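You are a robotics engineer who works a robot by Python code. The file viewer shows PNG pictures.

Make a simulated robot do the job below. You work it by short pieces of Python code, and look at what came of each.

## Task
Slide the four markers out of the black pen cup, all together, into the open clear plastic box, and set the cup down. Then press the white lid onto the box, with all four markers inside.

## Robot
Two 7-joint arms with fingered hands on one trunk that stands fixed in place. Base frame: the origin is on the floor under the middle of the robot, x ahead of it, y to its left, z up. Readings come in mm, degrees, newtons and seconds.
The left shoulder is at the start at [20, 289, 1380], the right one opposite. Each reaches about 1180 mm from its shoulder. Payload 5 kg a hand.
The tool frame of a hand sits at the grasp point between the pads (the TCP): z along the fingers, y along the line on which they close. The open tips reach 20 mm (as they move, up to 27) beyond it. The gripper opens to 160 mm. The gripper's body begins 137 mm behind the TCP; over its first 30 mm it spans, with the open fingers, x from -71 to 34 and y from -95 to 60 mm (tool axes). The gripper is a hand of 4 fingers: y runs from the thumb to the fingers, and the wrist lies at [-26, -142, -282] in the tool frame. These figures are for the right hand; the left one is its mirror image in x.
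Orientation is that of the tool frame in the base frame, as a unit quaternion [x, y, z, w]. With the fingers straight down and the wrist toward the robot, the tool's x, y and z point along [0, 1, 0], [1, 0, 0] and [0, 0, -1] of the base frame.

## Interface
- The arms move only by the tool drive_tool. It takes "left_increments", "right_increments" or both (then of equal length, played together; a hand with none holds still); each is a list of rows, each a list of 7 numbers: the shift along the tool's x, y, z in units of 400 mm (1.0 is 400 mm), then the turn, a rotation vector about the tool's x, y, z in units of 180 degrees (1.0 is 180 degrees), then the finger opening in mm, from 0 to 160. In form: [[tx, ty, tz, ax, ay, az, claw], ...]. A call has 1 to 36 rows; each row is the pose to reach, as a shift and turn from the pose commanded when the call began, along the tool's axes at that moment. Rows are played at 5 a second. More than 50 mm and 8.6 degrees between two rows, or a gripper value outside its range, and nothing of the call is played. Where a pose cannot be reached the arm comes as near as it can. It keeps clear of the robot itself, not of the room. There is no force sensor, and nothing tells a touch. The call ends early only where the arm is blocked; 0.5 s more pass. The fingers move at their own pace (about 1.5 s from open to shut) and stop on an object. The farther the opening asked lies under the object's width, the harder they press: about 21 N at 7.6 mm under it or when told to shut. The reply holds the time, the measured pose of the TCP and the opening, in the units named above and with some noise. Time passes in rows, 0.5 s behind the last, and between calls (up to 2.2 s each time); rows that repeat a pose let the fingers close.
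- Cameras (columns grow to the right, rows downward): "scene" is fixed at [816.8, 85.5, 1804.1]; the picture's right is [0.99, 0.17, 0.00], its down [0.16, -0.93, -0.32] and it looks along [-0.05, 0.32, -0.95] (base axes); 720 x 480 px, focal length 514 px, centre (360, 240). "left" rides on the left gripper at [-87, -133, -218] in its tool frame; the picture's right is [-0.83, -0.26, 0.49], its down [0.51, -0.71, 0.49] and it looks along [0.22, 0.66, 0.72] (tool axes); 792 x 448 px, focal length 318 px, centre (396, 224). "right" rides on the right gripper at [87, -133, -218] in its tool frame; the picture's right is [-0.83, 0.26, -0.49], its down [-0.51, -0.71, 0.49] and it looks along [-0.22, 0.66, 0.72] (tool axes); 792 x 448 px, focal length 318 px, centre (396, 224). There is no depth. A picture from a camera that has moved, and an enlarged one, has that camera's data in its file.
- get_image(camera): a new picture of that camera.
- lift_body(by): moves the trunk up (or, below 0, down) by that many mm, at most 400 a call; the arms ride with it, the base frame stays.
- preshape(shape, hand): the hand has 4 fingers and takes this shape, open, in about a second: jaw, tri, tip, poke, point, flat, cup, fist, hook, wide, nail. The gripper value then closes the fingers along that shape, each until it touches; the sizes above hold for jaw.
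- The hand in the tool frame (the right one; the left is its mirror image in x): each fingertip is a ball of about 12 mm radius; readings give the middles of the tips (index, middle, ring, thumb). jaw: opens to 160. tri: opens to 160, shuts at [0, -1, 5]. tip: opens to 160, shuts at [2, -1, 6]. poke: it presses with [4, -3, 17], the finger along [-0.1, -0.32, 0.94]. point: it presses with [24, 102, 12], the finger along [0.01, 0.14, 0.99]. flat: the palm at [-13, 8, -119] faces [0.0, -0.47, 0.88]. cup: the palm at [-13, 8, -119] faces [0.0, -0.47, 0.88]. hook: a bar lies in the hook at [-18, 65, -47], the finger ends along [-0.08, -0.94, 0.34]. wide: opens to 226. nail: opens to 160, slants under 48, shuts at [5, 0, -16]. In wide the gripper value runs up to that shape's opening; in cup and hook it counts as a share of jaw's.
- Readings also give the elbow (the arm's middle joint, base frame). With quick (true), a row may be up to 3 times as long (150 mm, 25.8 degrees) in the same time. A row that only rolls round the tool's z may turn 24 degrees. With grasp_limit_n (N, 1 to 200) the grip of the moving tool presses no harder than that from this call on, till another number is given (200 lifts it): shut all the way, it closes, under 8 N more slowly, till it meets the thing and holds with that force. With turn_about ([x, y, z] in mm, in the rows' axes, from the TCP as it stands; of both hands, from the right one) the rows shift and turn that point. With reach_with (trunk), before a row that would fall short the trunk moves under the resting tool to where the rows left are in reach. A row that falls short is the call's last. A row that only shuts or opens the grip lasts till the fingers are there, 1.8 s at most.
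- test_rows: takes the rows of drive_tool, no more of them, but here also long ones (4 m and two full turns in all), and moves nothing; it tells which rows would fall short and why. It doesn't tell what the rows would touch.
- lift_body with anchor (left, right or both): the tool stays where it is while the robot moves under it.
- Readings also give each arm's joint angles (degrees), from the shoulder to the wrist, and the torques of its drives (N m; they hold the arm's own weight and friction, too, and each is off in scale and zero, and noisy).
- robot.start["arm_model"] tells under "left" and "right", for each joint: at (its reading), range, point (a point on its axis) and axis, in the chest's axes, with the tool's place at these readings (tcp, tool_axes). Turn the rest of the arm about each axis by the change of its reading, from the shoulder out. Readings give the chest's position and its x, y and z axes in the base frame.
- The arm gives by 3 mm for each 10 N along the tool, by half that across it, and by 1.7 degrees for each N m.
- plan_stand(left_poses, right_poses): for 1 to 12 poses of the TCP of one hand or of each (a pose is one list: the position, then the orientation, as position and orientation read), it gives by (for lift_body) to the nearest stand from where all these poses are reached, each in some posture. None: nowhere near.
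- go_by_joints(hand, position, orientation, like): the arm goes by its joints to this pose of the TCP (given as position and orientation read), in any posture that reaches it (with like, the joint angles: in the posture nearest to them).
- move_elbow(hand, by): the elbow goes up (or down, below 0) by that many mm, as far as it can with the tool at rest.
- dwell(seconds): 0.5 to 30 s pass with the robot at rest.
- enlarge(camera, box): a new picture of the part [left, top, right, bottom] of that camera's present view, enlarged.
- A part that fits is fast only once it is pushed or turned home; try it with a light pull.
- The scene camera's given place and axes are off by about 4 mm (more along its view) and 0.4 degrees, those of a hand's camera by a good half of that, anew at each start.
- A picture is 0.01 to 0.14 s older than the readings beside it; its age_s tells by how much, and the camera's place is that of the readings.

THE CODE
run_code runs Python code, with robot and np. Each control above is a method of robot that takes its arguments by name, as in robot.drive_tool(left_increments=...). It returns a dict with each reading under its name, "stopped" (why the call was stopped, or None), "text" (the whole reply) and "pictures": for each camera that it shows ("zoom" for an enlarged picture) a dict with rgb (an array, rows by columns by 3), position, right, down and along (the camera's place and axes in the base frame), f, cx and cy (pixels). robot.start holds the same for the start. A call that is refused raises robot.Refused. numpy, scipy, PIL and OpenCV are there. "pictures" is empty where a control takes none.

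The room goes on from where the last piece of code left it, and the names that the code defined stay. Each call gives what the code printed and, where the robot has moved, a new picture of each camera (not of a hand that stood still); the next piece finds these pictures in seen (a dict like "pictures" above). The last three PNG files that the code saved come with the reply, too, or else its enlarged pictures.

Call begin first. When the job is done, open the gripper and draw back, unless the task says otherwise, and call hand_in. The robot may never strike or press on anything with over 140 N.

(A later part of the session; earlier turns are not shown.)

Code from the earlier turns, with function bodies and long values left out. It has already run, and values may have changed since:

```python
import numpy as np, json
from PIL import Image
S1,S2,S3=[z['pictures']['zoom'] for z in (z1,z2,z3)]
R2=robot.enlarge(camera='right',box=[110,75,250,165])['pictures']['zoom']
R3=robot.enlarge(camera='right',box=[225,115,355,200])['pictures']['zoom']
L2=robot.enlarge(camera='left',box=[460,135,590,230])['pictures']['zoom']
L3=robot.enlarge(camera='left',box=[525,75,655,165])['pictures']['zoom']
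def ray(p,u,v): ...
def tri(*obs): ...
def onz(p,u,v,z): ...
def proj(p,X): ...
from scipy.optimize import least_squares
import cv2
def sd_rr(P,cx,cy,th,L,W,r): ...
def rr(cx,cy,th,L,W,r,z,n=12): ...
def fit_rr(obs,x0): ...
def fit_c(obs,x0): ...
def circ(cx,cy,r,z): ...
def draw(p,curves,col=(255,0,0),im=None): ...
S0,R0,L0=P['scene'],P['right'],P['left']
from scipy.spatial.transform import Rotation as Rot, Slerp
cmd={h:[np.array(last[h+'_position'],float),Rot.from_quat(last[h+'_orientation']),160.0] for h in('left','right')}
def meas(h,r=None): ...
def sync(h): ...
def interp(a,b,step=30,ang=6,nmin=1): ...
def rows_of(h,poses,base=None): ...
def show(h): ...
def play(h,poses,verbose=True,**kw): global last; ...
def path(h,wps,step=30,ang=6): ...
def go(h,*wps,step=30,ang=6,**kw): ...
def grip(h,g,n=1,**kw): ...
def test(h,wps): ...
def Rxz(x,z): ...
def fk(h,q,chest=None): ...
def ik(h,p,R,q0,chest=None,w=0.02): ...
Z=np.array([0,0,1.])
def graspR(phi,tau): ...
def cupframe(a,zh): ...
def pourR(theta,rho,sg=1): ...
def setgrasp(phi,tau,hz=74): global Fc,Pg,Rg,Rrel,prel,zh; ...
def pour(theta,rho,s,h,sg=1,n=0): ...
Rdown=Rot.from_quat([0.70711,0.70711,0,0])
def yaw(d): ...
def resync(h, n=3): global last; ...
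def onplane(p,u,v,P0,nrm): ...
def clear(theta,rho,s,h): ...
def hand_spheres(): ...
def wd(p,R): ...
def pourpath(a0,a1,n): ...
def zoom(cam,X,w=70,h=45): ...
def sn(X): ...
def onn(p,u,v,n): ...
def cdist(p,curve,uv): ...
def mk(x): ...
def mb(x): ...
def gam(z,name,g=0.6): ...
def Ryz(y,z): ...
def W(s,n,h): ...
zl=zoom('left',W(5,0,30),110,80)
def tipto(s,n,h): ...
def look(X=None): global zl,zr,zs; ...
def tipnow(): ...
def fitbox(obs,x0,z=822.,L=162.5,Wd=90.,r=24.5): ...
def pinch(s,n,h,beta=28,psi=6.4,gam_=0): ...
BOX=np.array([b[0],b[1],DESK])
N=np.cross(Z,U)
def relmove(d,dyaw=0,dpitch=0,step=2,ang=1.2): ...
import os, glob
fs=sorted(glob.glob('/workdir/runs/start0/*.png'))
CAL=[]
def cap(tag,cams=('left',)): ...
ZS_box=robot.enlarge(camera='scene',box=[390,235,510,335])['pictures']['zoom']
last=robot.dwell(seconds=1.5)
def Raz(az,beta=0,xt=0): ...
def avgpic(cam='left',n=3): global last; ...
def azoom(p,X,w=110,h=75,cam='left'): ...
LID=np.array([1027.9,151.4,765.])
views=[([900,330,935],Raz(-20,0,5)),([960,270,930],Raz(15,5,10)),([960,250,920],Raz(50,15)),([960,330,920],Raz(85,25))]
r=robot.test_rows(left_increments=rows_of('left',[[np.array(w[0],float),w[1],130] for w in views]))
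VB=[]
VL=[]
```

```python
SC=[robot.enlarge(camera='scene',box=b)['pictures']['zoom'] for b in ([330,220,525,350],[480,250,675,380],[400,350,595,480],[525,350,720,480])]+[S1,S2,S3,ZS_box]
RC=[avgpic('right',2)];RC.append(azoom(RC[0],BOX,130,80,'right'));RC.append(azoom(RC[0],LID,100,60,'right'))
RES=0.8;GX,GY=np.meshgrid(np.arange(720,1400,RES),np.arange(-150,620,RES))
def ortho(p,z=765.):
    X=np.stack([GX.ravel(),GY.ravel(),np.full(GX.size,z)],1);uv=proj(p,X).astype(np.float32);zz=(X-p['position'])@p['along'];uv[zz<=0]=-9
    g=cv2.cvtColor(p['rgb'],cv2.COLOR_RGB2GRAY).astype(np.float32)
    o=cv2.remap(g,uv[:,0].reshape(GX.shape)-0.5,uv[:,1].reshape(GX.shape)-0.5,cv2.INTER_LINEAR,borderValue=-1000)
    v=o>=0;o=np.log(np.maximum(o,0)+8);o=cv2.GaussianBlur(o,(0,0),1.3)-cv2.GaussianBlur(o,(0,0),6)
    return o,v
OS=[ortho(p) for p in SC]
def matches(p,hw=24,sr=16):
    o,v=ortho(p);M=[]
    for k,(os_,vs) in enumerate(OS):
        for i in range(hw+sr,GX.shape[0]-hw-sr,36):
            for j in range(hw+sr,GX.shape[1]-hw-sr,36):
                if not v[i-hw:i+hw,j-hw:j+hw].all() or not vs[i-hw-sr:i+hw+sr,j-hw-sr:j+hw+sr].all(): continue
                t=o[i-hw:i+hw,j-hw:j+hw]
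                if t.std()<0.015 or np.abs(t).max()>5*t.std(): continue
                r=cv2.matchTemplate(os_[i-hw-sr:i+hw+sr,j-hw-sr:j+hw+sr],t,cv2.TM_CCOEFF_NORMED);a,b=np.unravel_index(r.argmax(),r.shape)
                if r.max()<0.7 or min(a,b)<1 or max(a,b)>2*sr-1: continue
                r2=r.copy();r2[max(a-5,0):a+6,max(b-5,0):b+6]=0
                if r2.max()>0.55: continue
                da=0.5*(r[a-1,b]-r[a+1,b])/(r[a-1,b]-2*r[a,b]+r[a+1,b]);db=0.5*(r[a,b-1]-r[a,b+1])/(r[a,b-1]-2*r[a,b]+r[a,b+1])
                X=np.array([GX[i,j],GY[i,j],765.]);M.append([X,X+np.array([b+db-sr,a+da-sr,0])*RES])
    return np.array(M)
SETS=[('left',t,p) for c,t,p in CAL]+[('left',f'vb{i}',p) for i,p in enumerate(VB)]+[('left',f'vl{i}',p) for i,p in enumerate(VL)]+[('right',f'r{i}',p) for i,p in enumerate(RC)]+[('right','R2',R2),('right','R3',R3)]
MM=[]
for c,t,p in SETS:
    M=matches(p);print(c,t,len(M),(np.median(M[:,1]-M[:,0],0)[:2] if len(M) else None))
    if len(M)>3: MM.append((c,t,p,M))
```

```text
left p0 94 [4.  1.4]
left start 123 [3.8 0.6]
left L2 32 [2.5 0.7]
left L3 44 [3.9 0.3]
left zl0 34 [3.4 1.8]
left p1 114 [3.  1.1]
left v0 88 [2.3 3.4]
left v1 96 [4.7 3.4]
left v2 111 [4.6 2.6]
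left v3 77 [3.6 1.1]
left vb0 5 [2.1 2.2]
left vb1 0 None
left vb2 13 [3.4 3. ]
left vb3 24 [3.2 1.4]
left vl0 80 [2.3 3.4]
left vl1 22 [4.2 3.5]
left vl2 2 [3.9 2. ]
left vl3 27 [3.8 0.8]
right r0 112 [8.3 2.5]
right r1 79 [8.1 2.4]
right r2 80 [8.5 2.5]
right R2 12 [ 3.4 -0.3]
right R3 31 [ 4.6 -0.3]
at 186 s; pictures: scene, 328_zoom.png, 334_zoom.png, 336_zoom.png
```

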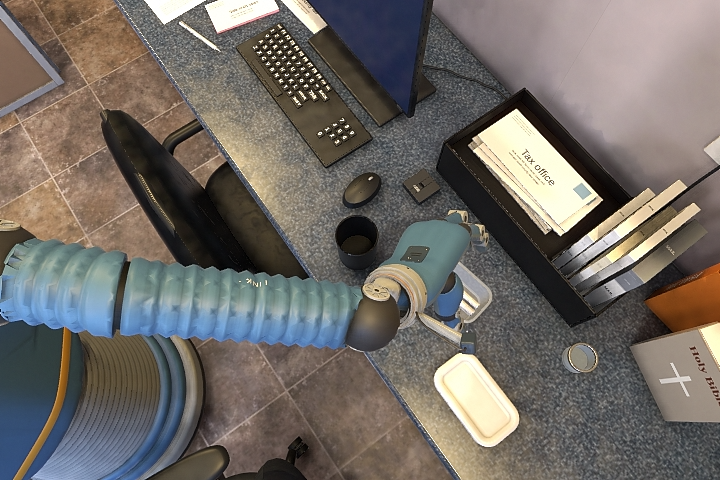

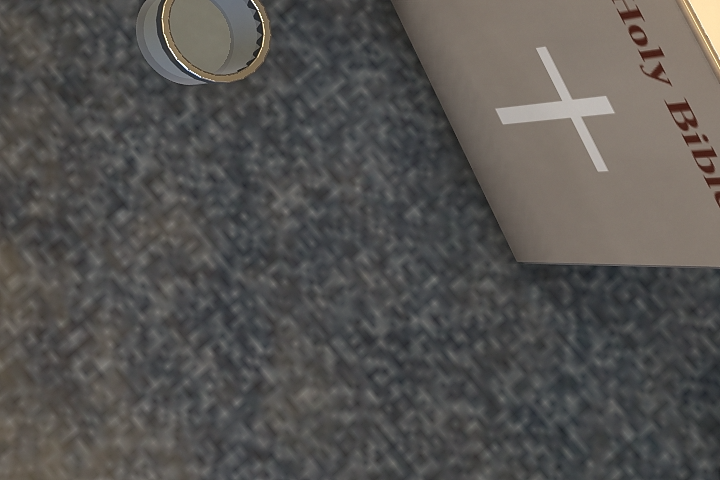

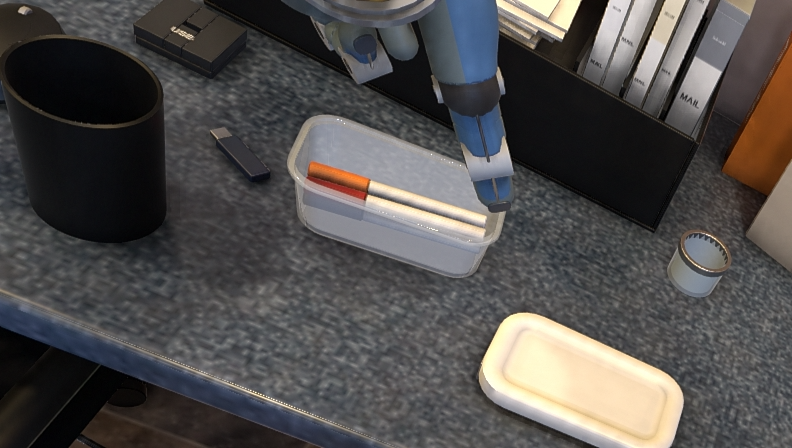

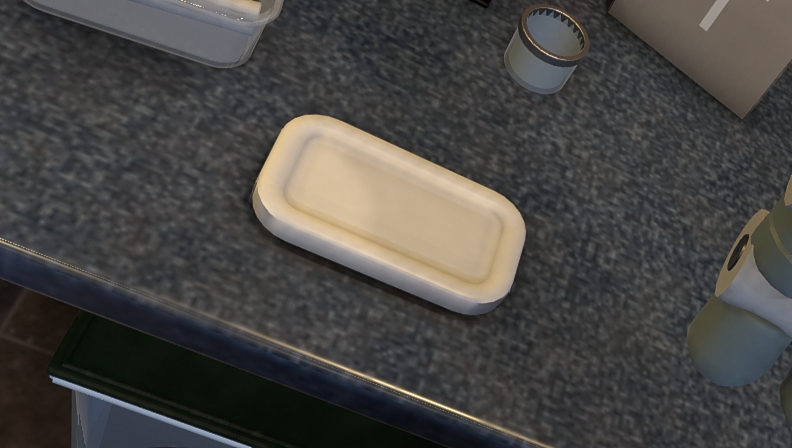

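```python
def corr(p,d):
    R=np.stack([p['right'],p['down'],p['along']],1);R2=R@Rot.from_rotvec(np.radians(d[3:6])).as_matrix()
    q=dict(p);q['position']=np.array(p['position'])+R@d[:3];q['right'],q['down'],q['along']=R2.T;return q
def onzv(p,uv,z):
    d=p['along']+np.outer((uv[:,0]-p['cx'])/p['f'],p['right'])+np.outer((uv[:,1]-p['cy'])/p['f'],p['down']);return p['position']+d*((z-p['position'][2])/d[:,2])[:,None]
grp={'p0':0,'zl0':0,'start':1,'L2':1,'L3':1,'p1':2,'v0':3,'vb0':3,'vl0':3,'v1':4,'vb1':4,'vl1':4,'v2':5,'vb2':5,'vl2':5,'v3':6,'vb3':6,'vl3':6,'r0':7,'r1':7,'r2':7,'R2':8,'R3':8}
OB=[(c,grp[t],p,proj(p,M[:,0]),proj(S0,M[:,1])) for c,t,p,M in MM]
def res(x):
    z=765+x[18];S=corr(S0,x[:6]);out=[]
    for c,g,p,uv,uvs in OB:
        d=(x[6:12] if c=='left' else x[12:18])+x[19+6*g:25+6*g]
        out.append((onzv(corr(p,d),uv,z)-onzv(S,uvs,z))[:,:2].ravel()/1.0)
    pr=np.concatenate([x[:6]/[4,4,8,.4,.4,.4],x[6:12]/[2.5,2.5,2.5,.25,.25,.25],x[12:18]/[2.5,2.5,2.5,.25,.25,.25],[x[18]/10],x[19:]/np.tile([.6,.6,.6,.12,.12,.12],9)])
    return np.concatenate(out+[pr])
sol=least_squares(res,np.zeros(19+54),loss='soft_l1');xc=sol.x
np.set_printoptions(precision=2)
print('scene',xc[:6],'left',xc[6:12],'right',xc[12:18],'desk',765+xc[18]);print(xc[19:].reshape(9,6));print('rms',np.sqrt(np.mean(sol.fun[:-73]**2)),np.median(np.abs(sol.fun[:-73])))
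cov=np.linalg.inv(sol.jac.T@sol.jac);print('sd',np.sqrt(np.diag(cov))[:19])
def cs(p): return corr(p,xc[:6])
def cl(p,g=None): return corr(p,xc[6:12]+(xc[19+6*g:25+6*g] if g is not None else 0))
def cr(p,g=None): return corr(p,xc[12:18]+(xc[19+6*g:25+6*g] if g is not None else 0))
print(onz(cs(S0),450,285,822)-onz(S0,450,285,822),onz(cs(S0),476,398,787)-onz(S0,476,398,787))
```

```text
scene [ 1.54 -1.12  0.5  -0.07 -0.2   0.38] left [-1.2   0.53 -0.5  -0.02  0.17  0.08] right [ 0.48 -0.24  1.16 -0.08  0.1   0.03] desk 763.2815428085532
[[ 0.18 -0.21  0.42  0.07  0.06  0.01]
 [ 0.26 -0.08  0.09  0.02  0.01 -0.08]
 [-0.55  0.11 -0.52 -0.05 -0.    0.01]
 [ 0.22  0.11  0.1  -0.11  0.01  0.06]
 [-0.4  -0.23  0.23  0.   -0.05  0.04]
 [-0.14  0.   -0.42  0.07 -0.03 -0.01]
 [ 0.21  0.35 -0.03 -0.03  0.03 -0.03]
 [-0.02 -0.23  0.27  0.03  0.04  0.02]
 [ 0.05  0.21 -0.2  -0.06 -0.02 -0.01]]
rms 1.0254981177683582 0.05808934524837639
sd [1.95 1.87 1.79 0.11 0.11 0.1  0.88 0.99 1.45 0.08 0.08 0.09 1.45 1.35 1.71 0.11 0.11 0.11 2.02]
[-2.62 -1.73  0.  ] [-3.93 -1.91  0.  ]
at 186 s; pictures: none, as the robot has not moved
```

```python
DZ=765+xc[18]
def lid_pts(L,Wd,r,zb,zt,rf):
    return np.vstack([rr(0,0,0,L-2*k,Wd-2*k,r-k,z,n=9) for k,z in ((0,zb),(0,zt-rf),(0.134*rf,zt-0.5*rf),(0.5*rf,zt-0.134*rf),(rf,zt))])
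def hull_sd(uvm,uv):
    h=cv2.convexHull(uvm.astype(np.float32),returnPoints=False)[:,0];a=uvm[h];b=np.roll(a,-1,0);e=b-a;n=np.stack([e[:,1],-e[:,0]],1);n/=np.maximum(np.linalg.norm(n,axis=1,keepdims=True),1e-9)
    if ((a.mean(0)-a)*n).sum(1).mean()>0: n=-n
    return ((uv[:,None]-a[None])*n[None]).sum(2).max(1)
def edge_pts(p,pts3,rng=14,step=10,thr=12,sign=1):
    # strongest bright(inside)->dark(outside) edge along the normals of the model's silhouette
    uvm=proj(p,pts3);h=cv2.convexHull(uvm.astype(np.float32),returnPoints=False)[:,0];a=uvm[h];c=a.mean(0)
    g=cv2.GaussianBlur(p['rgb'][:,:,0].astype(np.float32),(0,0),0.8);out=[];idx=[]
    P=np.vstack([a,a[:1]]);cum=np.r_[0,np.cumsum(np.linalg.norm(np.diff(P,axis=0),axis=1))]
    for s in np.arange(0,cum[-1],step):
        k=np.searchsorted(cum,s,'right')-1;t=(s-cum[k])/(cum[k+1]-cum[k]);q=P[k]+(P[k+1]-P[k])*t;e=P[k+1]-P[k];n=np.array([e[1],-e[0]]);n/=np.linalg.norm(n)
        if n@(q-c)<0:n=-n
        ts=np.arange(-rng,rng+.01,0.25);X=q+np.outer(ts,n)
        if X.min()<2 or X[:,0].max()>g.shape[1]-2 or X[:,1].max()>g.shape[0]-2: continue
        v=cv2.remap(g,(X[:,0]-.5).astype(np.float32)[None],(X[:,1]-.5).astype(np.float32)[None],cv2.INTER_LINEAR)[0]
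        d=v[:-8]-v[8:];j=d.argmax()
        if d[j]>thr: out.append(X[j+4]);idx.append(pts3[h[k]]*(1-t)+pts3[h[(k+1)%len(h)]]*t)
    return np.array(out),np.array(idx)
LV=[cl(VL[0],3),cl(VL[1],4),cl(VL[2],5),cs(S3),cr(RC[2],7),cr(R3,8),cl(L3,1)]
def place(P,x,y,a): return yaw(a).apply(P)+[x,y,0]
x=np.array([1025,150,-44.2,169,98,27,773,789,5.])
for it in range(3):
    P3=place(lid_pts(*x[3:]),*x[:3]);E=[]
    for p in LV:
        uv,X=edge_pts(p,P3,rng=(14,7,5)[it]);loc=yaw(-x[2]).apply(X-[x[0],x[1],0]);keep=~((np.abs(loc[:,1])<32)&(np.abs(loc[:,0])>70));E.append(uv[keep])
    def f(x):
        P3=place(lid_pts(*x[3:]),*x[:3]);return np.concatenate([hull_sd(proj(p,P3),uv)*np.linalg.norm(p['position']-P3[0])/p['f'] for p,uv in zip(LV,E)])
    r=least_squares(f,x,loss='cauchy',f_scale=0.4,diff_step=1e-5);x=r.x;print(x,np.median(np.abs(r.fun)))
lidx=x.copy()
def drawhull(p,P3,E=None):
    im=np.ascontiguousarray(p['rgb'].copy());h=cv2.convexHull((proj(p,P3)*16-8).astype(np.int32));cv2.polylines(im,[h],True,(255,0,0),1,cv2.LINE_AA,4)
    if E is not None:
        for u,v in E: cv2.circle(im,(int(u),int(v)),1,(0,255,0),-1)
    return im
P3=place(lid_pts(*x[3:]),*x[:3])
Image.fromarray(np.vstack([np.hstack([drawhull(LV[i],P3,E[i]) for i in (0,1)]),np.hstack([drawhull(LV[i],P3,E[i]) for i in (2,5)])])).save('a.png')
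# box rim
ZL0=[p for c,t,p in CAL if t=='zl0'][0]
BV=[cs(ZS_box),cl(ZL0,0),cl(VB[0],3),cl(VB[1],4),cl(VB[2],5),cl(VB[3],6),cr(RC[1],7)]
def box_pts(L,Wd,r,zt): return np.vstack([rr(0,0,0,L,Wd,r,zt-3.5,n=9),rr(0,0,0,L,Wd,r,zt-1,n=9),rr(0,0,0,L-2,Wd-2,r-1,zt,n=9)])
x=np.array([949,358,-33.3,162,90,24.5,822])
for it in range(3):
    P3=place(box_pts(*x[3:]),*x[:3]);E=[edge_pts(p,P3,rng=(9,5,4)[it],thr=14)[0] for p in BV]
    def f(x):
        P3=place(box_pts(*x[3:]),*x[:3]);return np.concatenate([hull_sd(proj(p,P3),uv)*np.linalg.norm(p['position']-P3[0])/p['f'] for p,uv in zip(BV,E) if len(uv)])
    r=least_squares(f,x,loss='cauchy',f_scale=0.3,diff_step=1e-5);x=r.x;print(x,np.median(np.abs(r.fun)))
boxx=x.copy();P3=place(box_pts(*x[3:]),*x[:3])
Image.fromarray(np.vstack([np.hstack([drawhull(BV[i],P3,E[i]) for i in (1,2)]),np.hstack([drawhull(BV[i],P3,E[i]) for i in (5,6)])])).save('b.png')
Image.fromarray(drawhull(BV[0],P3,E[0])).save('c.png')
```

```text
[1024.51  149.61  -45.01  168.88   96.87   29.64  773.03  788.47   -0.16] 0.13343459004366215
[1024.56  149.62  -45.01  169.27   96.93   29.86  773.02  788.4    -0.12] 0.1390332047223859
[1024.53  149.62  -45.02  169.3    96.9    29.9   773.03  788.43   -0.14] 0.13549916792634517
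[949.95 354.89 -35.34 161.8   89.7   25.77 823.38] 0.15416811003383385
[949.94 354.86 -35.38 161.82  89.69  25.74 823.39] 0.12920566109491083
[949.94 354.87 -35.39 161.84  89.7   25.76 823.36] 0.11757246741979177
at 186 s; pictures: a.png, b.png, c.png
```

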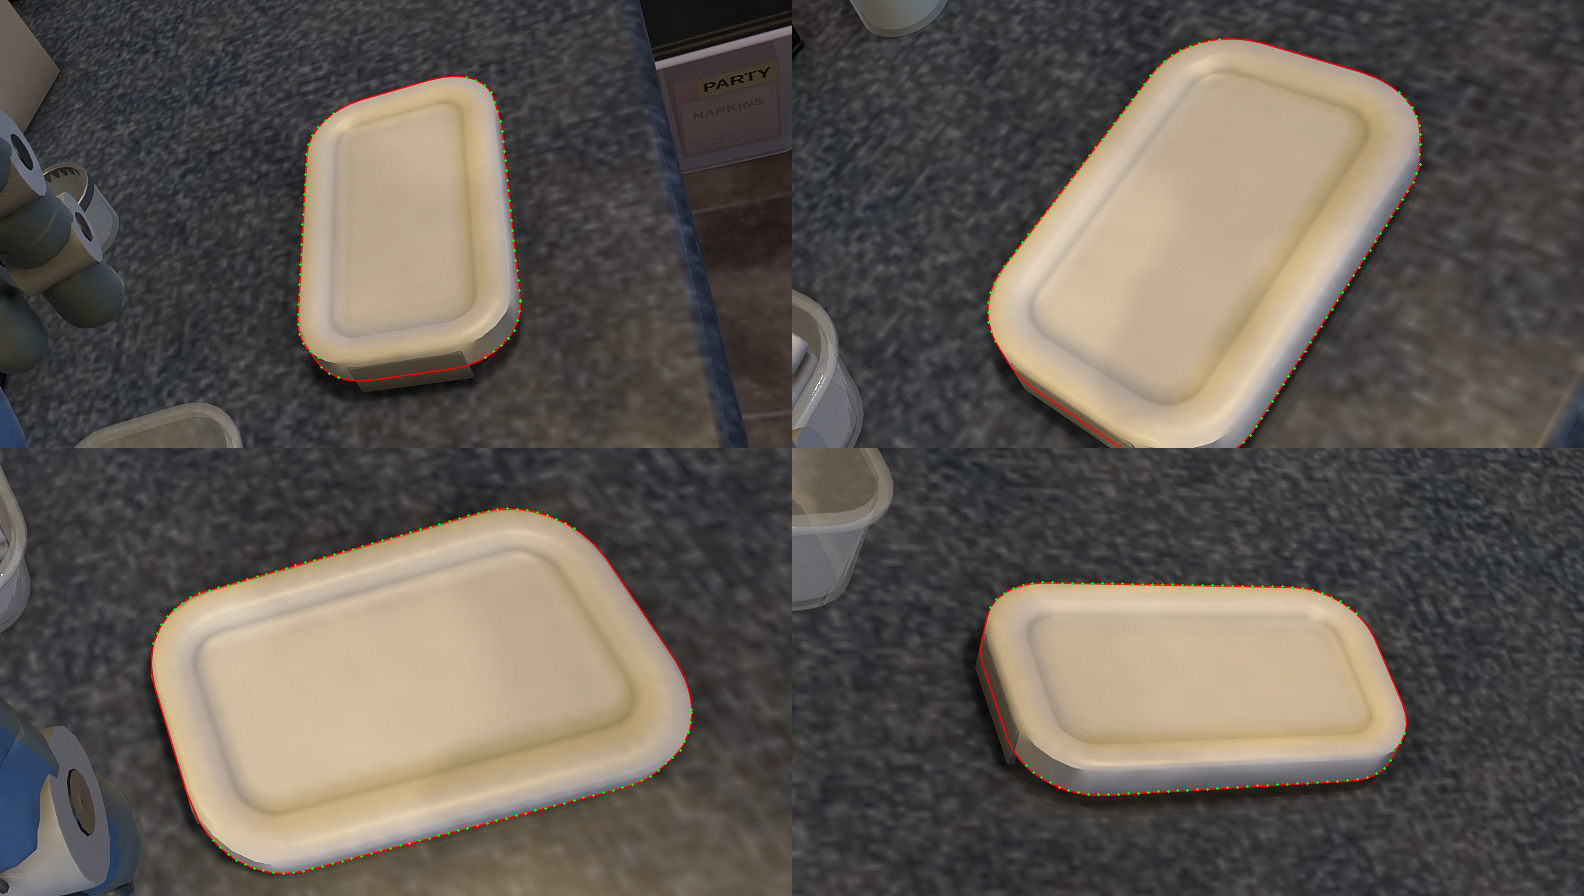

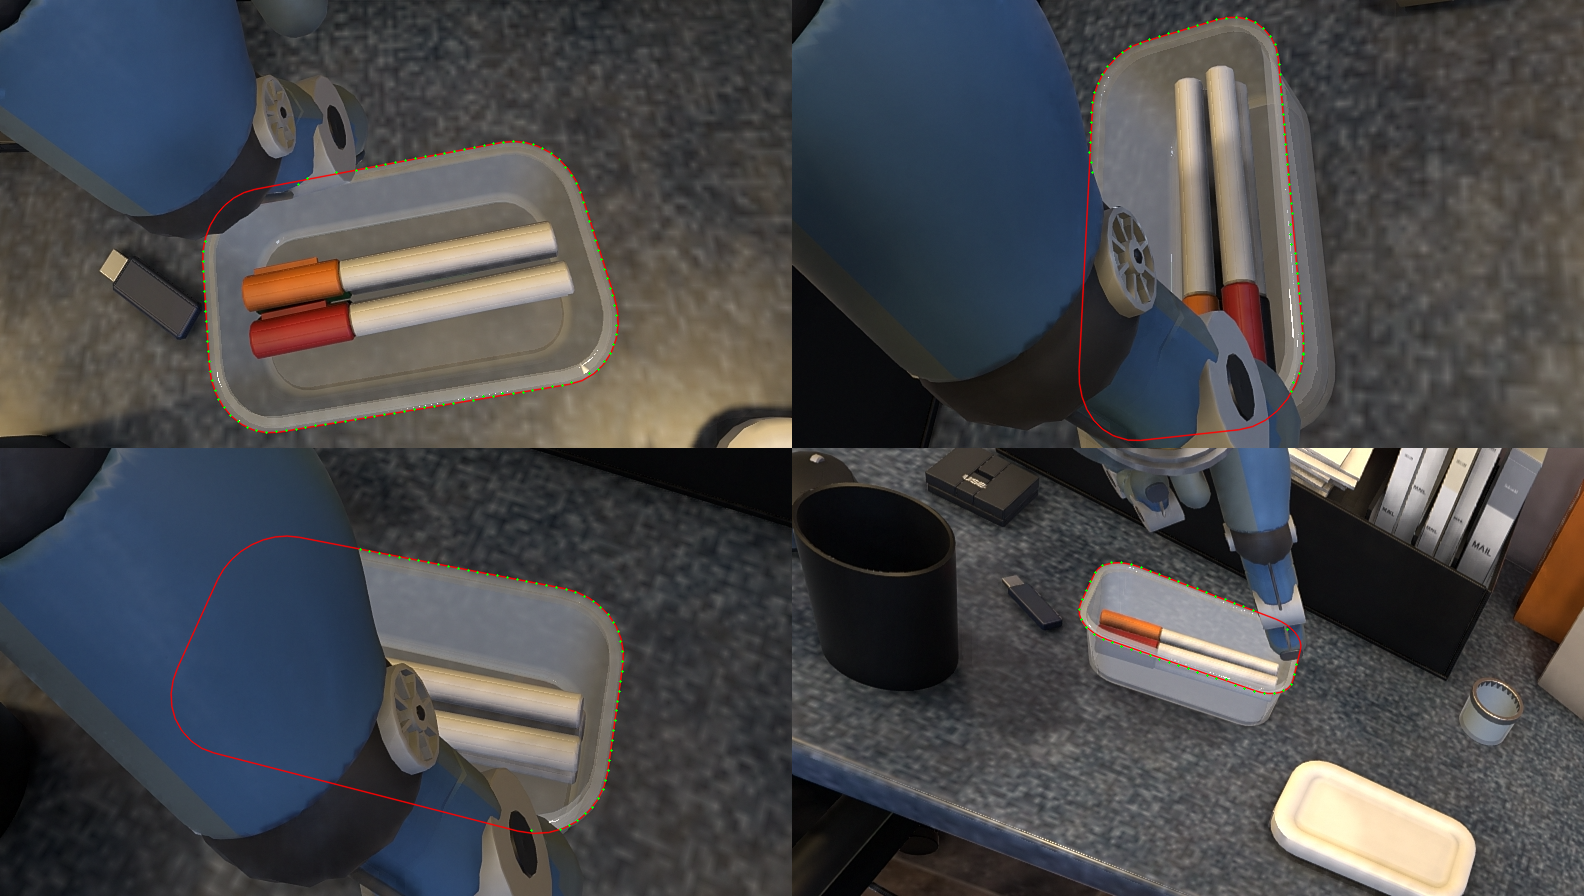

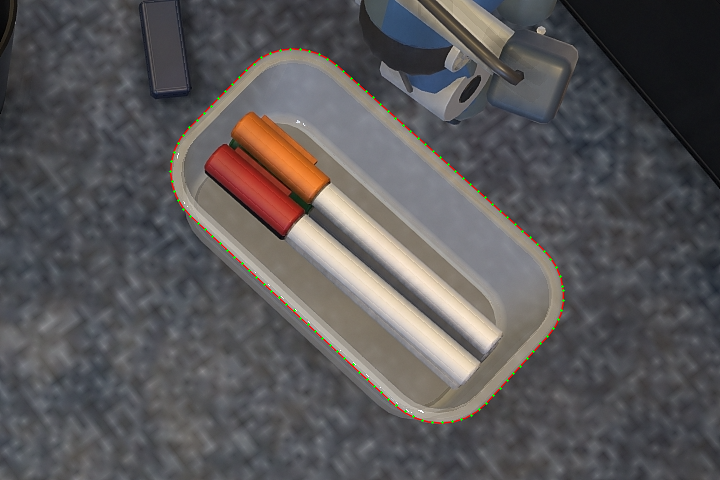

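```python
np.set_printoptions(precision=1)
LID=np.array([lidx[0],lidx[1],0]);la=lidx[2];uL=yaw(la).apply([1,0,0]);nL=yaw(la).apply([0,1,0])
RgL=Raz(la+90,14,1.0)
PgL=LID-uL*9.5+Z*786.5+nL*0.5
print(PgL,[ (PgL+RgL.apply(t))[2].round(1) for t in ([-15.5,61,6],[15.5,61,6],[0,-62,5])])
w=[(np.array([985,230,925.]),RgL,126),(PgL+Z*60,RgL,126),(PgL,RgL,126)]
r=robot.test_rows(left_increments=rows_of('left',[[a,b,c] for a,b,c in w]));print(r['text'])
if 'every row is in reach' in r['text']:
    go('left',*w[:2],step=20,ang=5)
    resync('left',3)
    go('left',(PgL+Z*20,RgL),step=10)
    zr=zoom('right',LID+Z*790,70,42);gam(zr,'a.png',0.9)
```

```text
[1018.2  156.7  786.5] [np.float64(785.5), np.float64(778.0), np.float64(780.6)]
every row is in reach
left fingertips at the last pose, as now bent (base frame): [[1085.0, 200.0, 786.0], [1065.0, 220.0, 779.0], [965.0, 194.0, 860.0], [964.0, 100.0, 781.0]]
left t 189.4 pos [1021.6  157.6  847.7] err [3.4 0.9 1.2] rot err [0.1 0.1 0.4] gap 127.4 q [110.1, -14.4, -6.8, 36.8, -21.5, -43.6, 76.1] elbow [439.2, 183.0, 1207.4] chest [11.2, -1.4, 1090.1]
left t 192.3 pos [1019.2  157.4  805.6] err [ 1.   0.7 -0.9] rot err [ 0.   0.1 -0.4] gap 127.4 q [107.6, -14.8, -8.0, 38.0, -21.8, -40.0, 77.6] elbow [442.1, 180.2, 1188.4] chest [10.9, -0.4, 1090.8]
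at 192 s; pictures: scene, left, a.png
```

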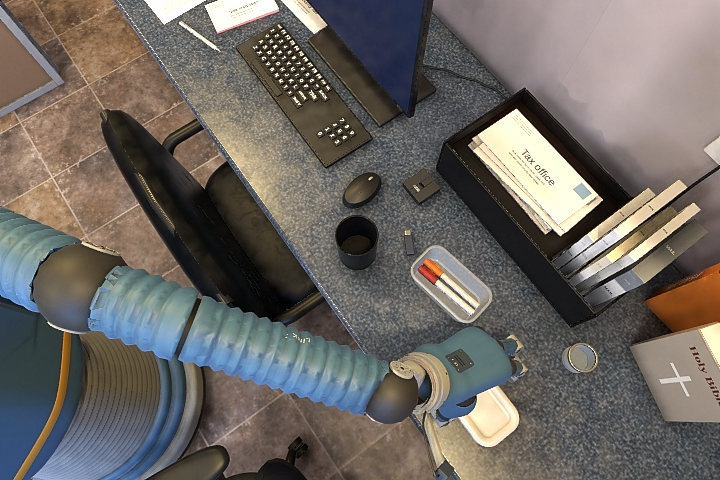

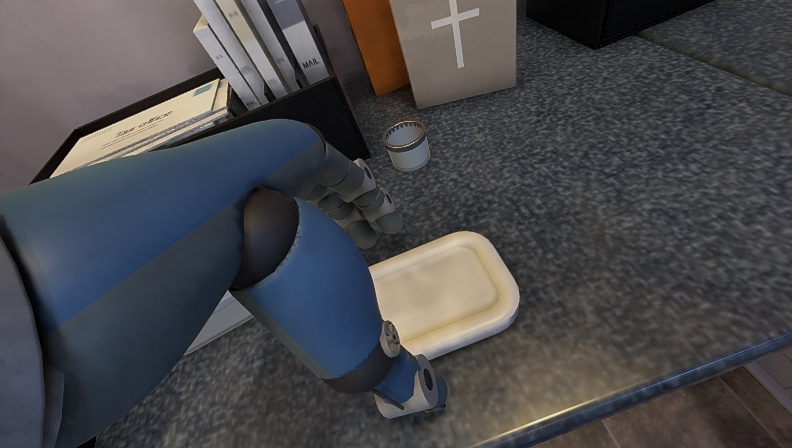

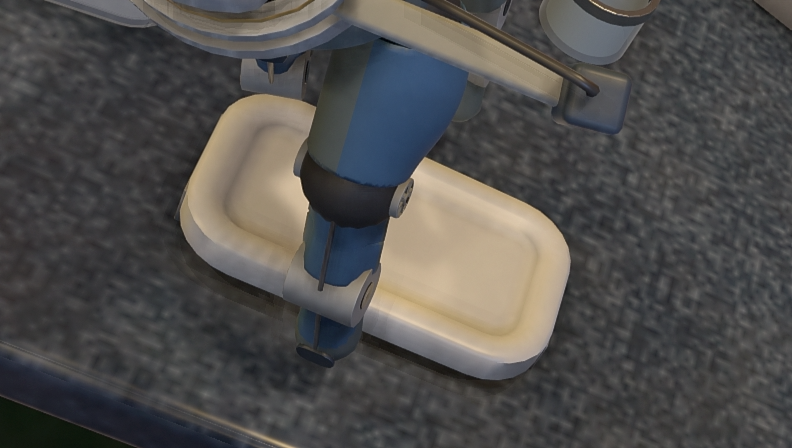

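```python
go('left',(PgL+Z*0.3,RgL,112),step=5)
pm,Rm=meas('left');print((pm+Rm.apply(last['left_fingertips']))[[0,1,3],2])
grip('left',104,n=2,verbose=False)
grip('left',70,n=4,grasp_limit_n=5);print(last['left_fingertips'])
grip('left',70,n=3,grasp_limit_n=12);print(last['left_fingertips'])
pm,Rm=meas('left');print((pm+Rm.apply(last['left_fingertips']))[[0,1,3],2])
zr=zoom('right',LID+Z*790,70,42);gam(zr,'a.png',0.9)
zl=robot.enlarge(camera='left',box=[330,170,590,400])['pictures']['zoom'];gam(zl,'b.png',0.9)
```

```text
left t 193.6 pos [1017.5  157.3  785.8] err [-0.7  0.6 -1. ] rot err [ 0.   0.1 -0.4] gap 113.6 q [106.3, -15.1, -8.7, 38.2, -22.0, -38.8, 78.6] elbow [442.8, 179.3, 1179.4] chest [10.8, -0.5, 1090.8]
[783.7 777.7 779.7]
left t 196.5 pos [1018.2  156.5  786.2] err [ 0.  -0.2 -0.6] rot err [ 0.   0.1 -0.4] gap 94.2 q [106.2, -15.1, -8.7, 37.9, -22.0, -39.0, 78.6] elbow [446.3, 181.4, 1178.1] chest [10.8, -0.4, 1090.8]
[[-16.2, 59.5, 6.4], [15.1, 59.0, 6.0], [45.5, -9.0, -100.0], [0.5, -60.9, 5.7]]
left t 197.3 pos [1018.2  156.5  786.2] err [ 0.  -0.2 -0.6] rot err [ 0.   0.1 -0.4] gap 91.5 q [106.2, -15.1, -8.7, 37.9, -22.0, -39.0, 78.6] elbow [446.3, 181.4, 1178.1] chest [10.8, -0.4, 1090.8]
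[[-15.2, 57.9, 7.4], [15.1, 57.9, 6.1], [44.7, -7.1, -102.2], [-0.2, -60.2, 5.1]]
[783.7 777.6 780.3]
at 197 s; pictures: scene, left, a.png, b.png
```

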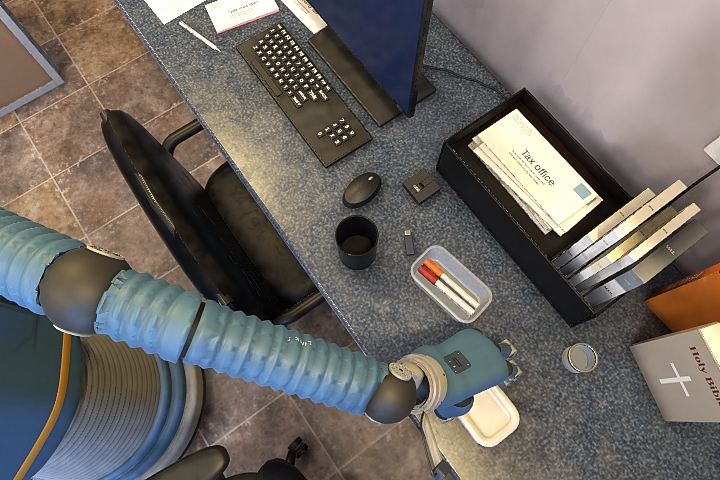

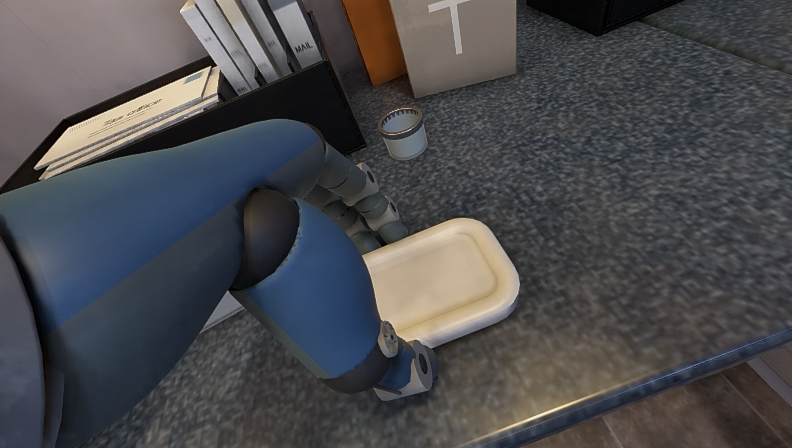

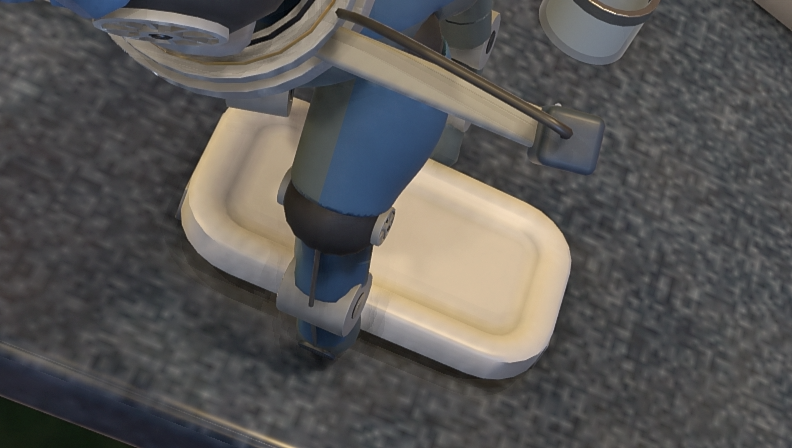

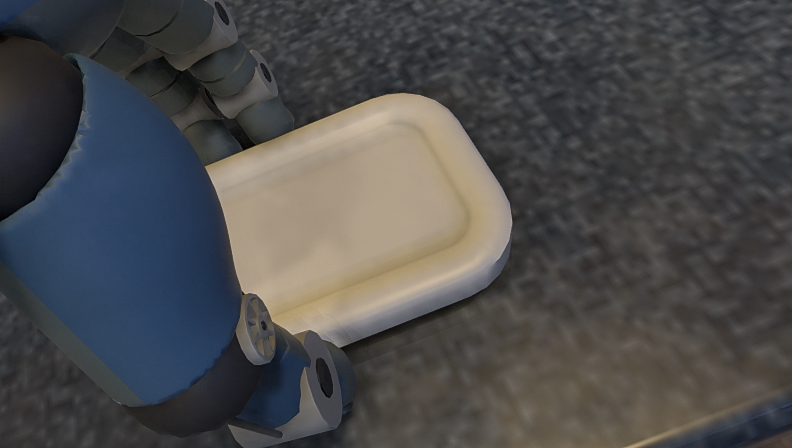

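```python
zl_g=zl
go('left',(PgL+Z*15,None),step=5)
go('left',(PgL+Z*95,None),step=16)
BX=np.array([boxx[0],boxx[1],0]);ba=boxx[2];uB=yaw(ba).apply([1,0,0]);nB=yaw(ba).apply([0,1,0])
Q=yaw(ba-la);RgB=Q*RgL;PgB=BX+Q.apply(PgL-LID)
go('left',(PgB+Z*95,RgB),step=15,ang=3)
go('left',(PgB+Z*80,RgB),step=8)
def lidviews():
    pl=avgpic('left',3);X=BX+Z*850
    a=robot.enlarge(camera='left',box=[330,170,590,400])['pictures']['zoom'];a=dict(a)
    for k in('position','right','down','along'): a[k]=pl[k]
    b=azoom(RC[0],X,70,42,'right')
    c=robot.enlarge(camera='scene',box=[390,235,510,335])['pictures']['zoom']
    return [cl(a),cr(b,7),cs(c)]
def fitlid(V,x0,names=('a.png','b.png','c.png'),rngs=(12,6,4),free=None,masks=None):
    M=lid_pts(*lidx[3:])-[0,0,lidx[7]]
    def pl(x): return (yaw(x[3])*Rot.from_rotvec(np.radians([x[4],x[5],0]))).apply(M)+x[:3]
    x=np.array(x0,float)
    for rg in rngs:
        P3=pl(x);E=[]
        for k,p in enumerate(V):
            uv,X=edge_pts(p,P3,rng=rg,thr=25,step=7)
            if len(uv)==0: E.append(np.zeros((0,2)));continue
            loc=yaw(-x[3]).apply(X-x[:3]);keep=~((np.abs(loc[:,1])<32)&(np.abs(loc[:,0])>70)&(loc[:,2]<-3))
            c=proj(p,x[:3])[0];d=c-uv;d/=np.linalg.norm(d,axis=1,keepdims=True);q=(uv+d*4).astype(int);col=p['rgb'][q[:,1].clip(0,p['rgb'].shape[0]-1),q[:,0].clip(0,p['rgb'].shape[1]-1)].astype(int)
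            keep&=(col[:,0]>70)&(col[:,0]>=col[:,2]-6)
            if masks: keep&=masks[k](uv)
            E.append(uv[keep])
        f=lambda x:np.concatenate([hull_sd(proj(p,pl(x)),uv)*np.linalg.norm(p['position']-x[:3])/p['f'] for p,uv in zip(V,E) if len(uv)])
        r=least_squares(f,x,loss='cauchy',f_scale=0.35,x_scale=[1,1,1,.5,.5,.5],jac=lambda x:np.stack([(f(x+e*0.02)-f(x-e*0.02))/0.04 for e in np.eye(6)],1));x=r.x
    d=x[:3]-BX;print('lid: du %.1f dn %.1f ztop %.1f dyaw %.2f roll %.2f pitch %.2f'%(d@uB,d@nB,x[2],x[3]-ba,x[4],x[5]),'res',np.median(np.abs(r.fun)).round(2),[len(e) for e in E])
    for p,e,nm in zip(V,E,names): Image.fromarray(drawhull(p,pl(x),e)).save(nm)
    return x
V=lidviews();xl=fitlid(V,[BX[0],BX[1],lidx[7]+80,ba,0,0])
```

```text
left t 198.4 pos [1017.1  156.9  799.3] err [-1.1  0.2 -2.2] rot err [ 0.1  0.2 -0.4] gap 91.8 q [107.4, -15.0, -8.4, 38.2, -21.6, -39.7, 77.9] elbow [441.8, 179.4, 1185.7] chest [10.8, -0.4, 1090.8]
left t 199.9 pos [1017.7  156.6  881. ] err [-0.5 -0.1 -0.5] rot err [ 0.1  0.2 -0.4] gap 91.8 q [112.7, -14.3, -6.5, 37.4, -19.9, -44.9, 73.7] elbow [435.1, 179.6, 1224.1] chest [10.7, -0.4, 1090.8]
left t 204.1 pos [942.7 360.3 879.1] err [ 0.2 -0.5 -2.4] rot err [-0.2  0.1 -0.3] gap 91.8 q [126.4, -6.9, -11.9, 67.9, -22.5, -28.5, 78.4] elbow [396.9, 242.2, 1327.8] chest [10.6, 0.6, 1090.8]
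left t 205.1 pos [942.4 359.5 863.8] err [-0.1 -1.3 -2.7] rot err [-0.1 -0.3 -0.4] gap 91.8 q [125.3, -7.4, -12.6, 68.5, -22.4, -26.7, 79.3] elbow [399.8, 241.0, 1321.0] chest [10.6, 0.5, 1090.8]
lid: du 1.2 dn -0.5 ztop 866.6 dyaw -0.01 roll 0.79 pitch 0.10 res 0.2 [62, 79, 66]
at 207 s; pictures: scene, left, a.png, b.png, c.png
```

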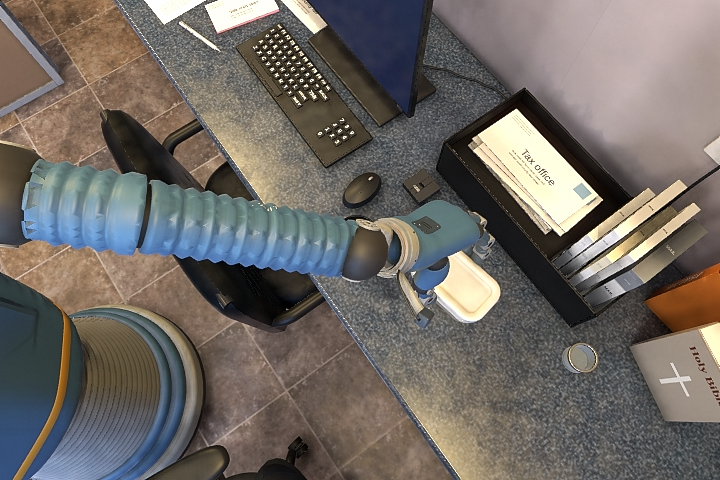

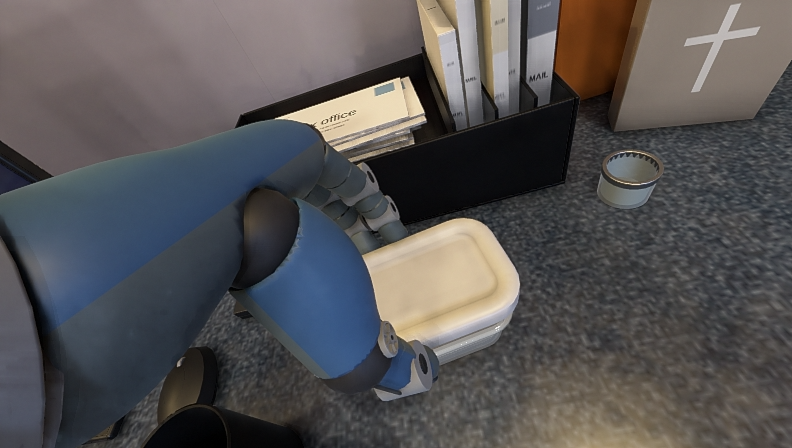

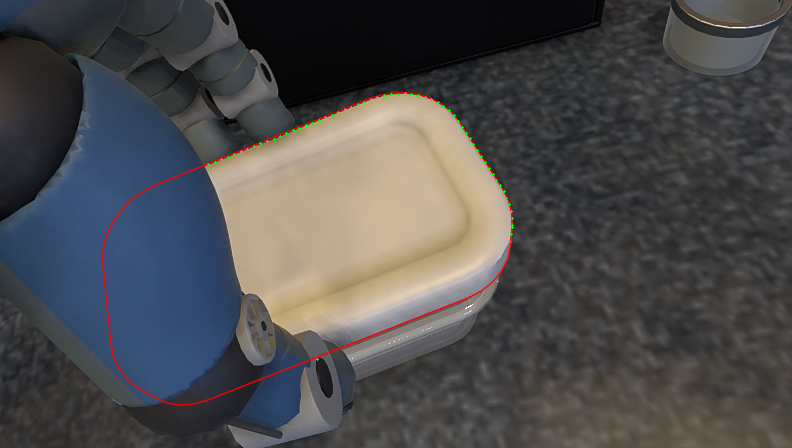

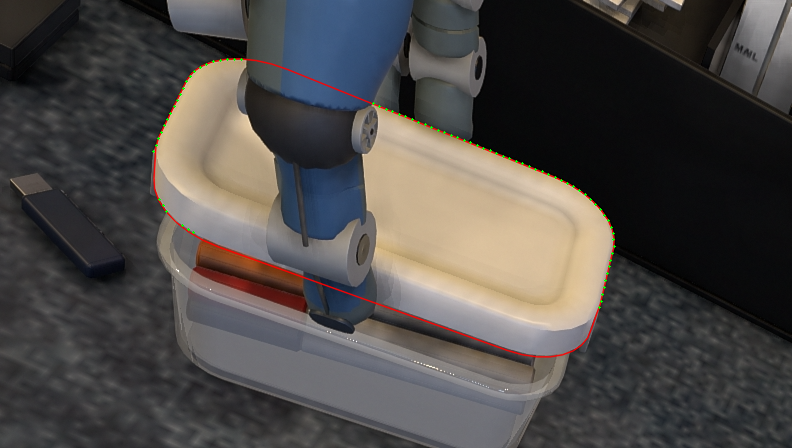

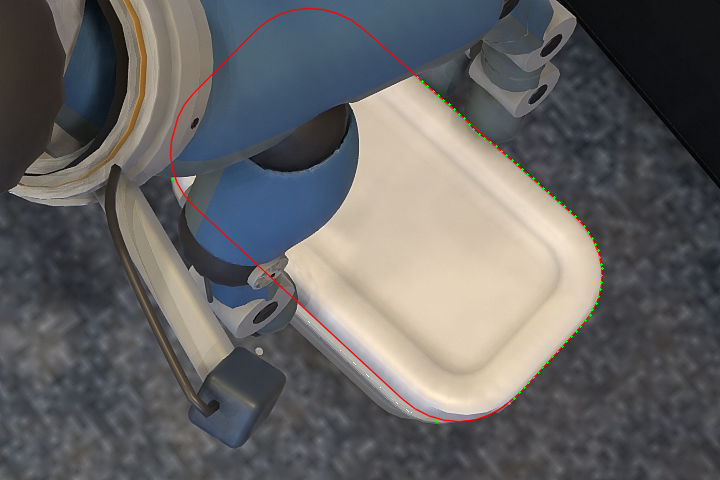

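```python
go('left',(cmd['left'][0]-uB*1.2+nB*0.5-Z*14,None),step=4)
V=lidviews();xl=fitlid(V,[BX[0],BX[1],852.6,ba,0,0])
```

```text
left t 207.7 pos [941.2 361.5 851.1] err [-0.6 -0.4 -1.4] rot err [-0.  -0.2 -0.3] gap 91.8 q [124.4, -7.6, -13.1, 68.8, -22.3, -25.6, 79.8] elbow [405.9, 236.9, 1313.9] chest [10.7, 0.6, 1090.7]
lid: du -0.2 dn -0.1 ztop 851.9 dyaw 0.26 roll 3.29 pitch 0.30 res 0.2 [66, 76, 78]
at 209 s; pictures: scene, left, a.png, b.png, c.png
```

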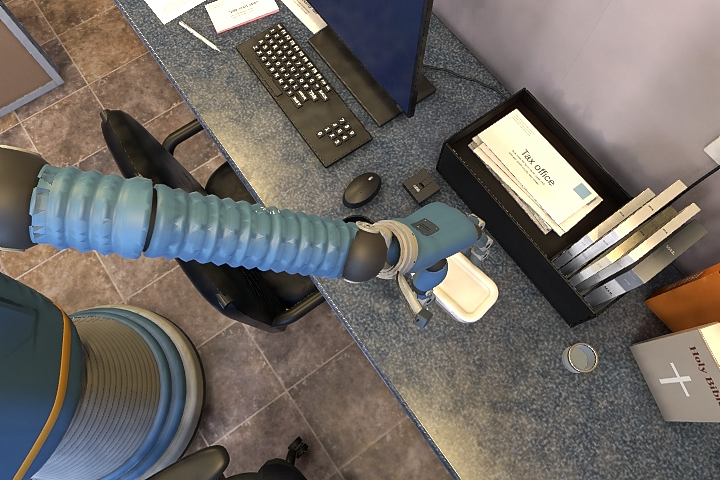

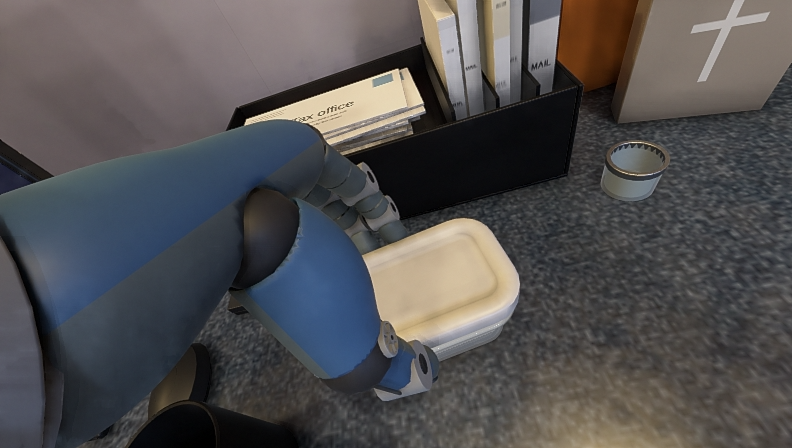

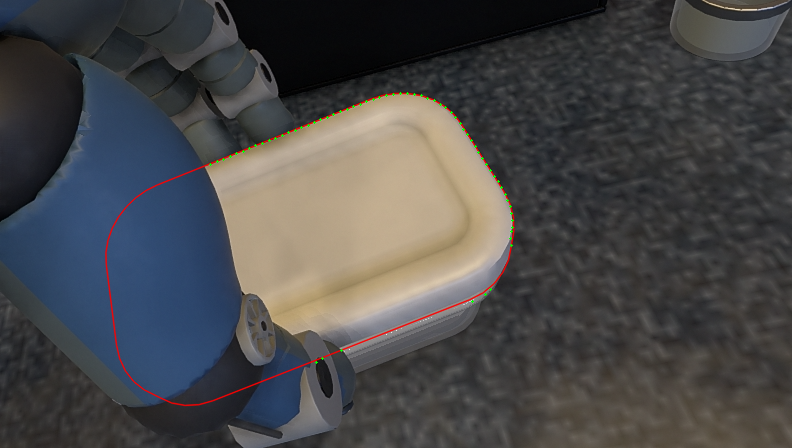

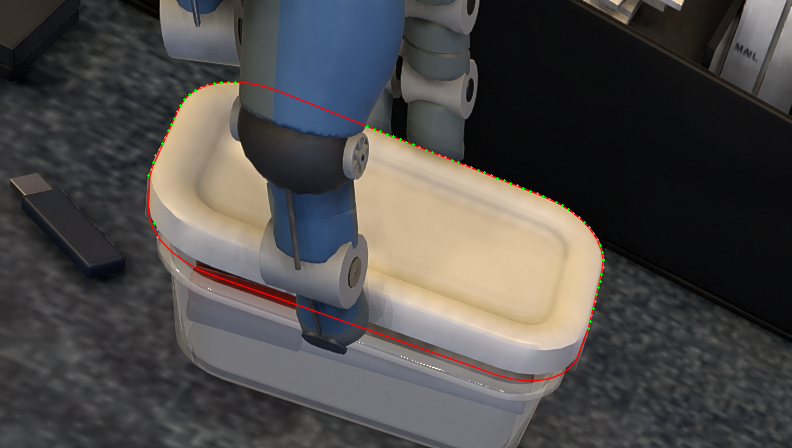

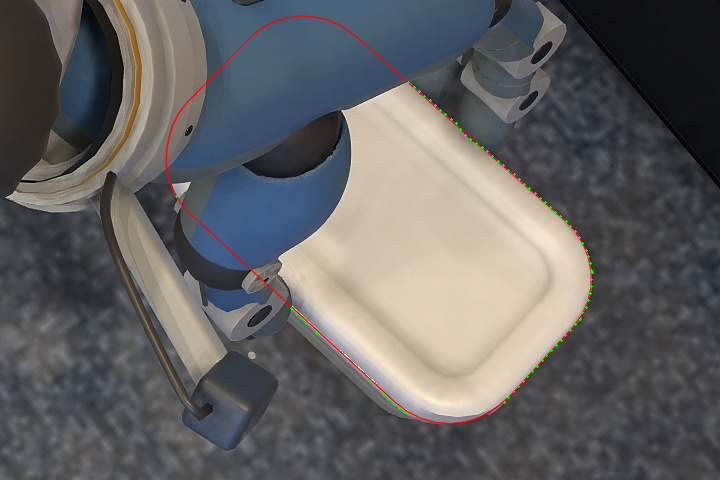

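```python
p_h=cmd['left'][0].copy()
for d in (8,14,18,22,25):
    go('left',(p_h-Z*d,None),step=2,verbose=False)
    pm,Rm=meas('left');print(d,'err',pm-cmd['left'][0],'rot',np.degrees((Rm*cmd['left'][1].inv()).as_rotvec()),'tq',last['left_joint torques'],'gap',last['left_finger_gap'])
    if (pm-cmd['left'][0])[2]>2.0: break
V=lidviews()
far=lambda V:[(lambda uv,p=p: np.ones(len(uv),bool)) for p in V]
for p,n in zip(V,'abc'): gam(p,n+'.png',0.9)
```

```text
8 err [ 1.8 -0.3 -0.7] rot [-0.  -0.2 -0.3] tq [54.31, -1.59, -8.06, -21.25, -1.46, 2.23, 0.07] gap 91.8
14 err [ 1.2 -1.5 -0.1] rot [-0.  -0.2 -0.3] tq [55.51, -0.9, -8.68, -20.06, -1.33, 2.23, 0.06] gap 91.8
18 err [0.8 0.3 0.5] rot [-0.  -0.2 -0.3] tq [52.51, -0.02, -7.18, -19.81, -1.27, 1.99, 0.02] gap 91.8
22 err [ 0.9 -1.   2.8] rot [-0.3 -0.3 -0.4] tq [48.3, -1.13, -5.88, -17.28, -1.1, 1.29, -0.26] gap 91.8
at 214 s; pictures: scene, left, a.png, b.png, c.png
```

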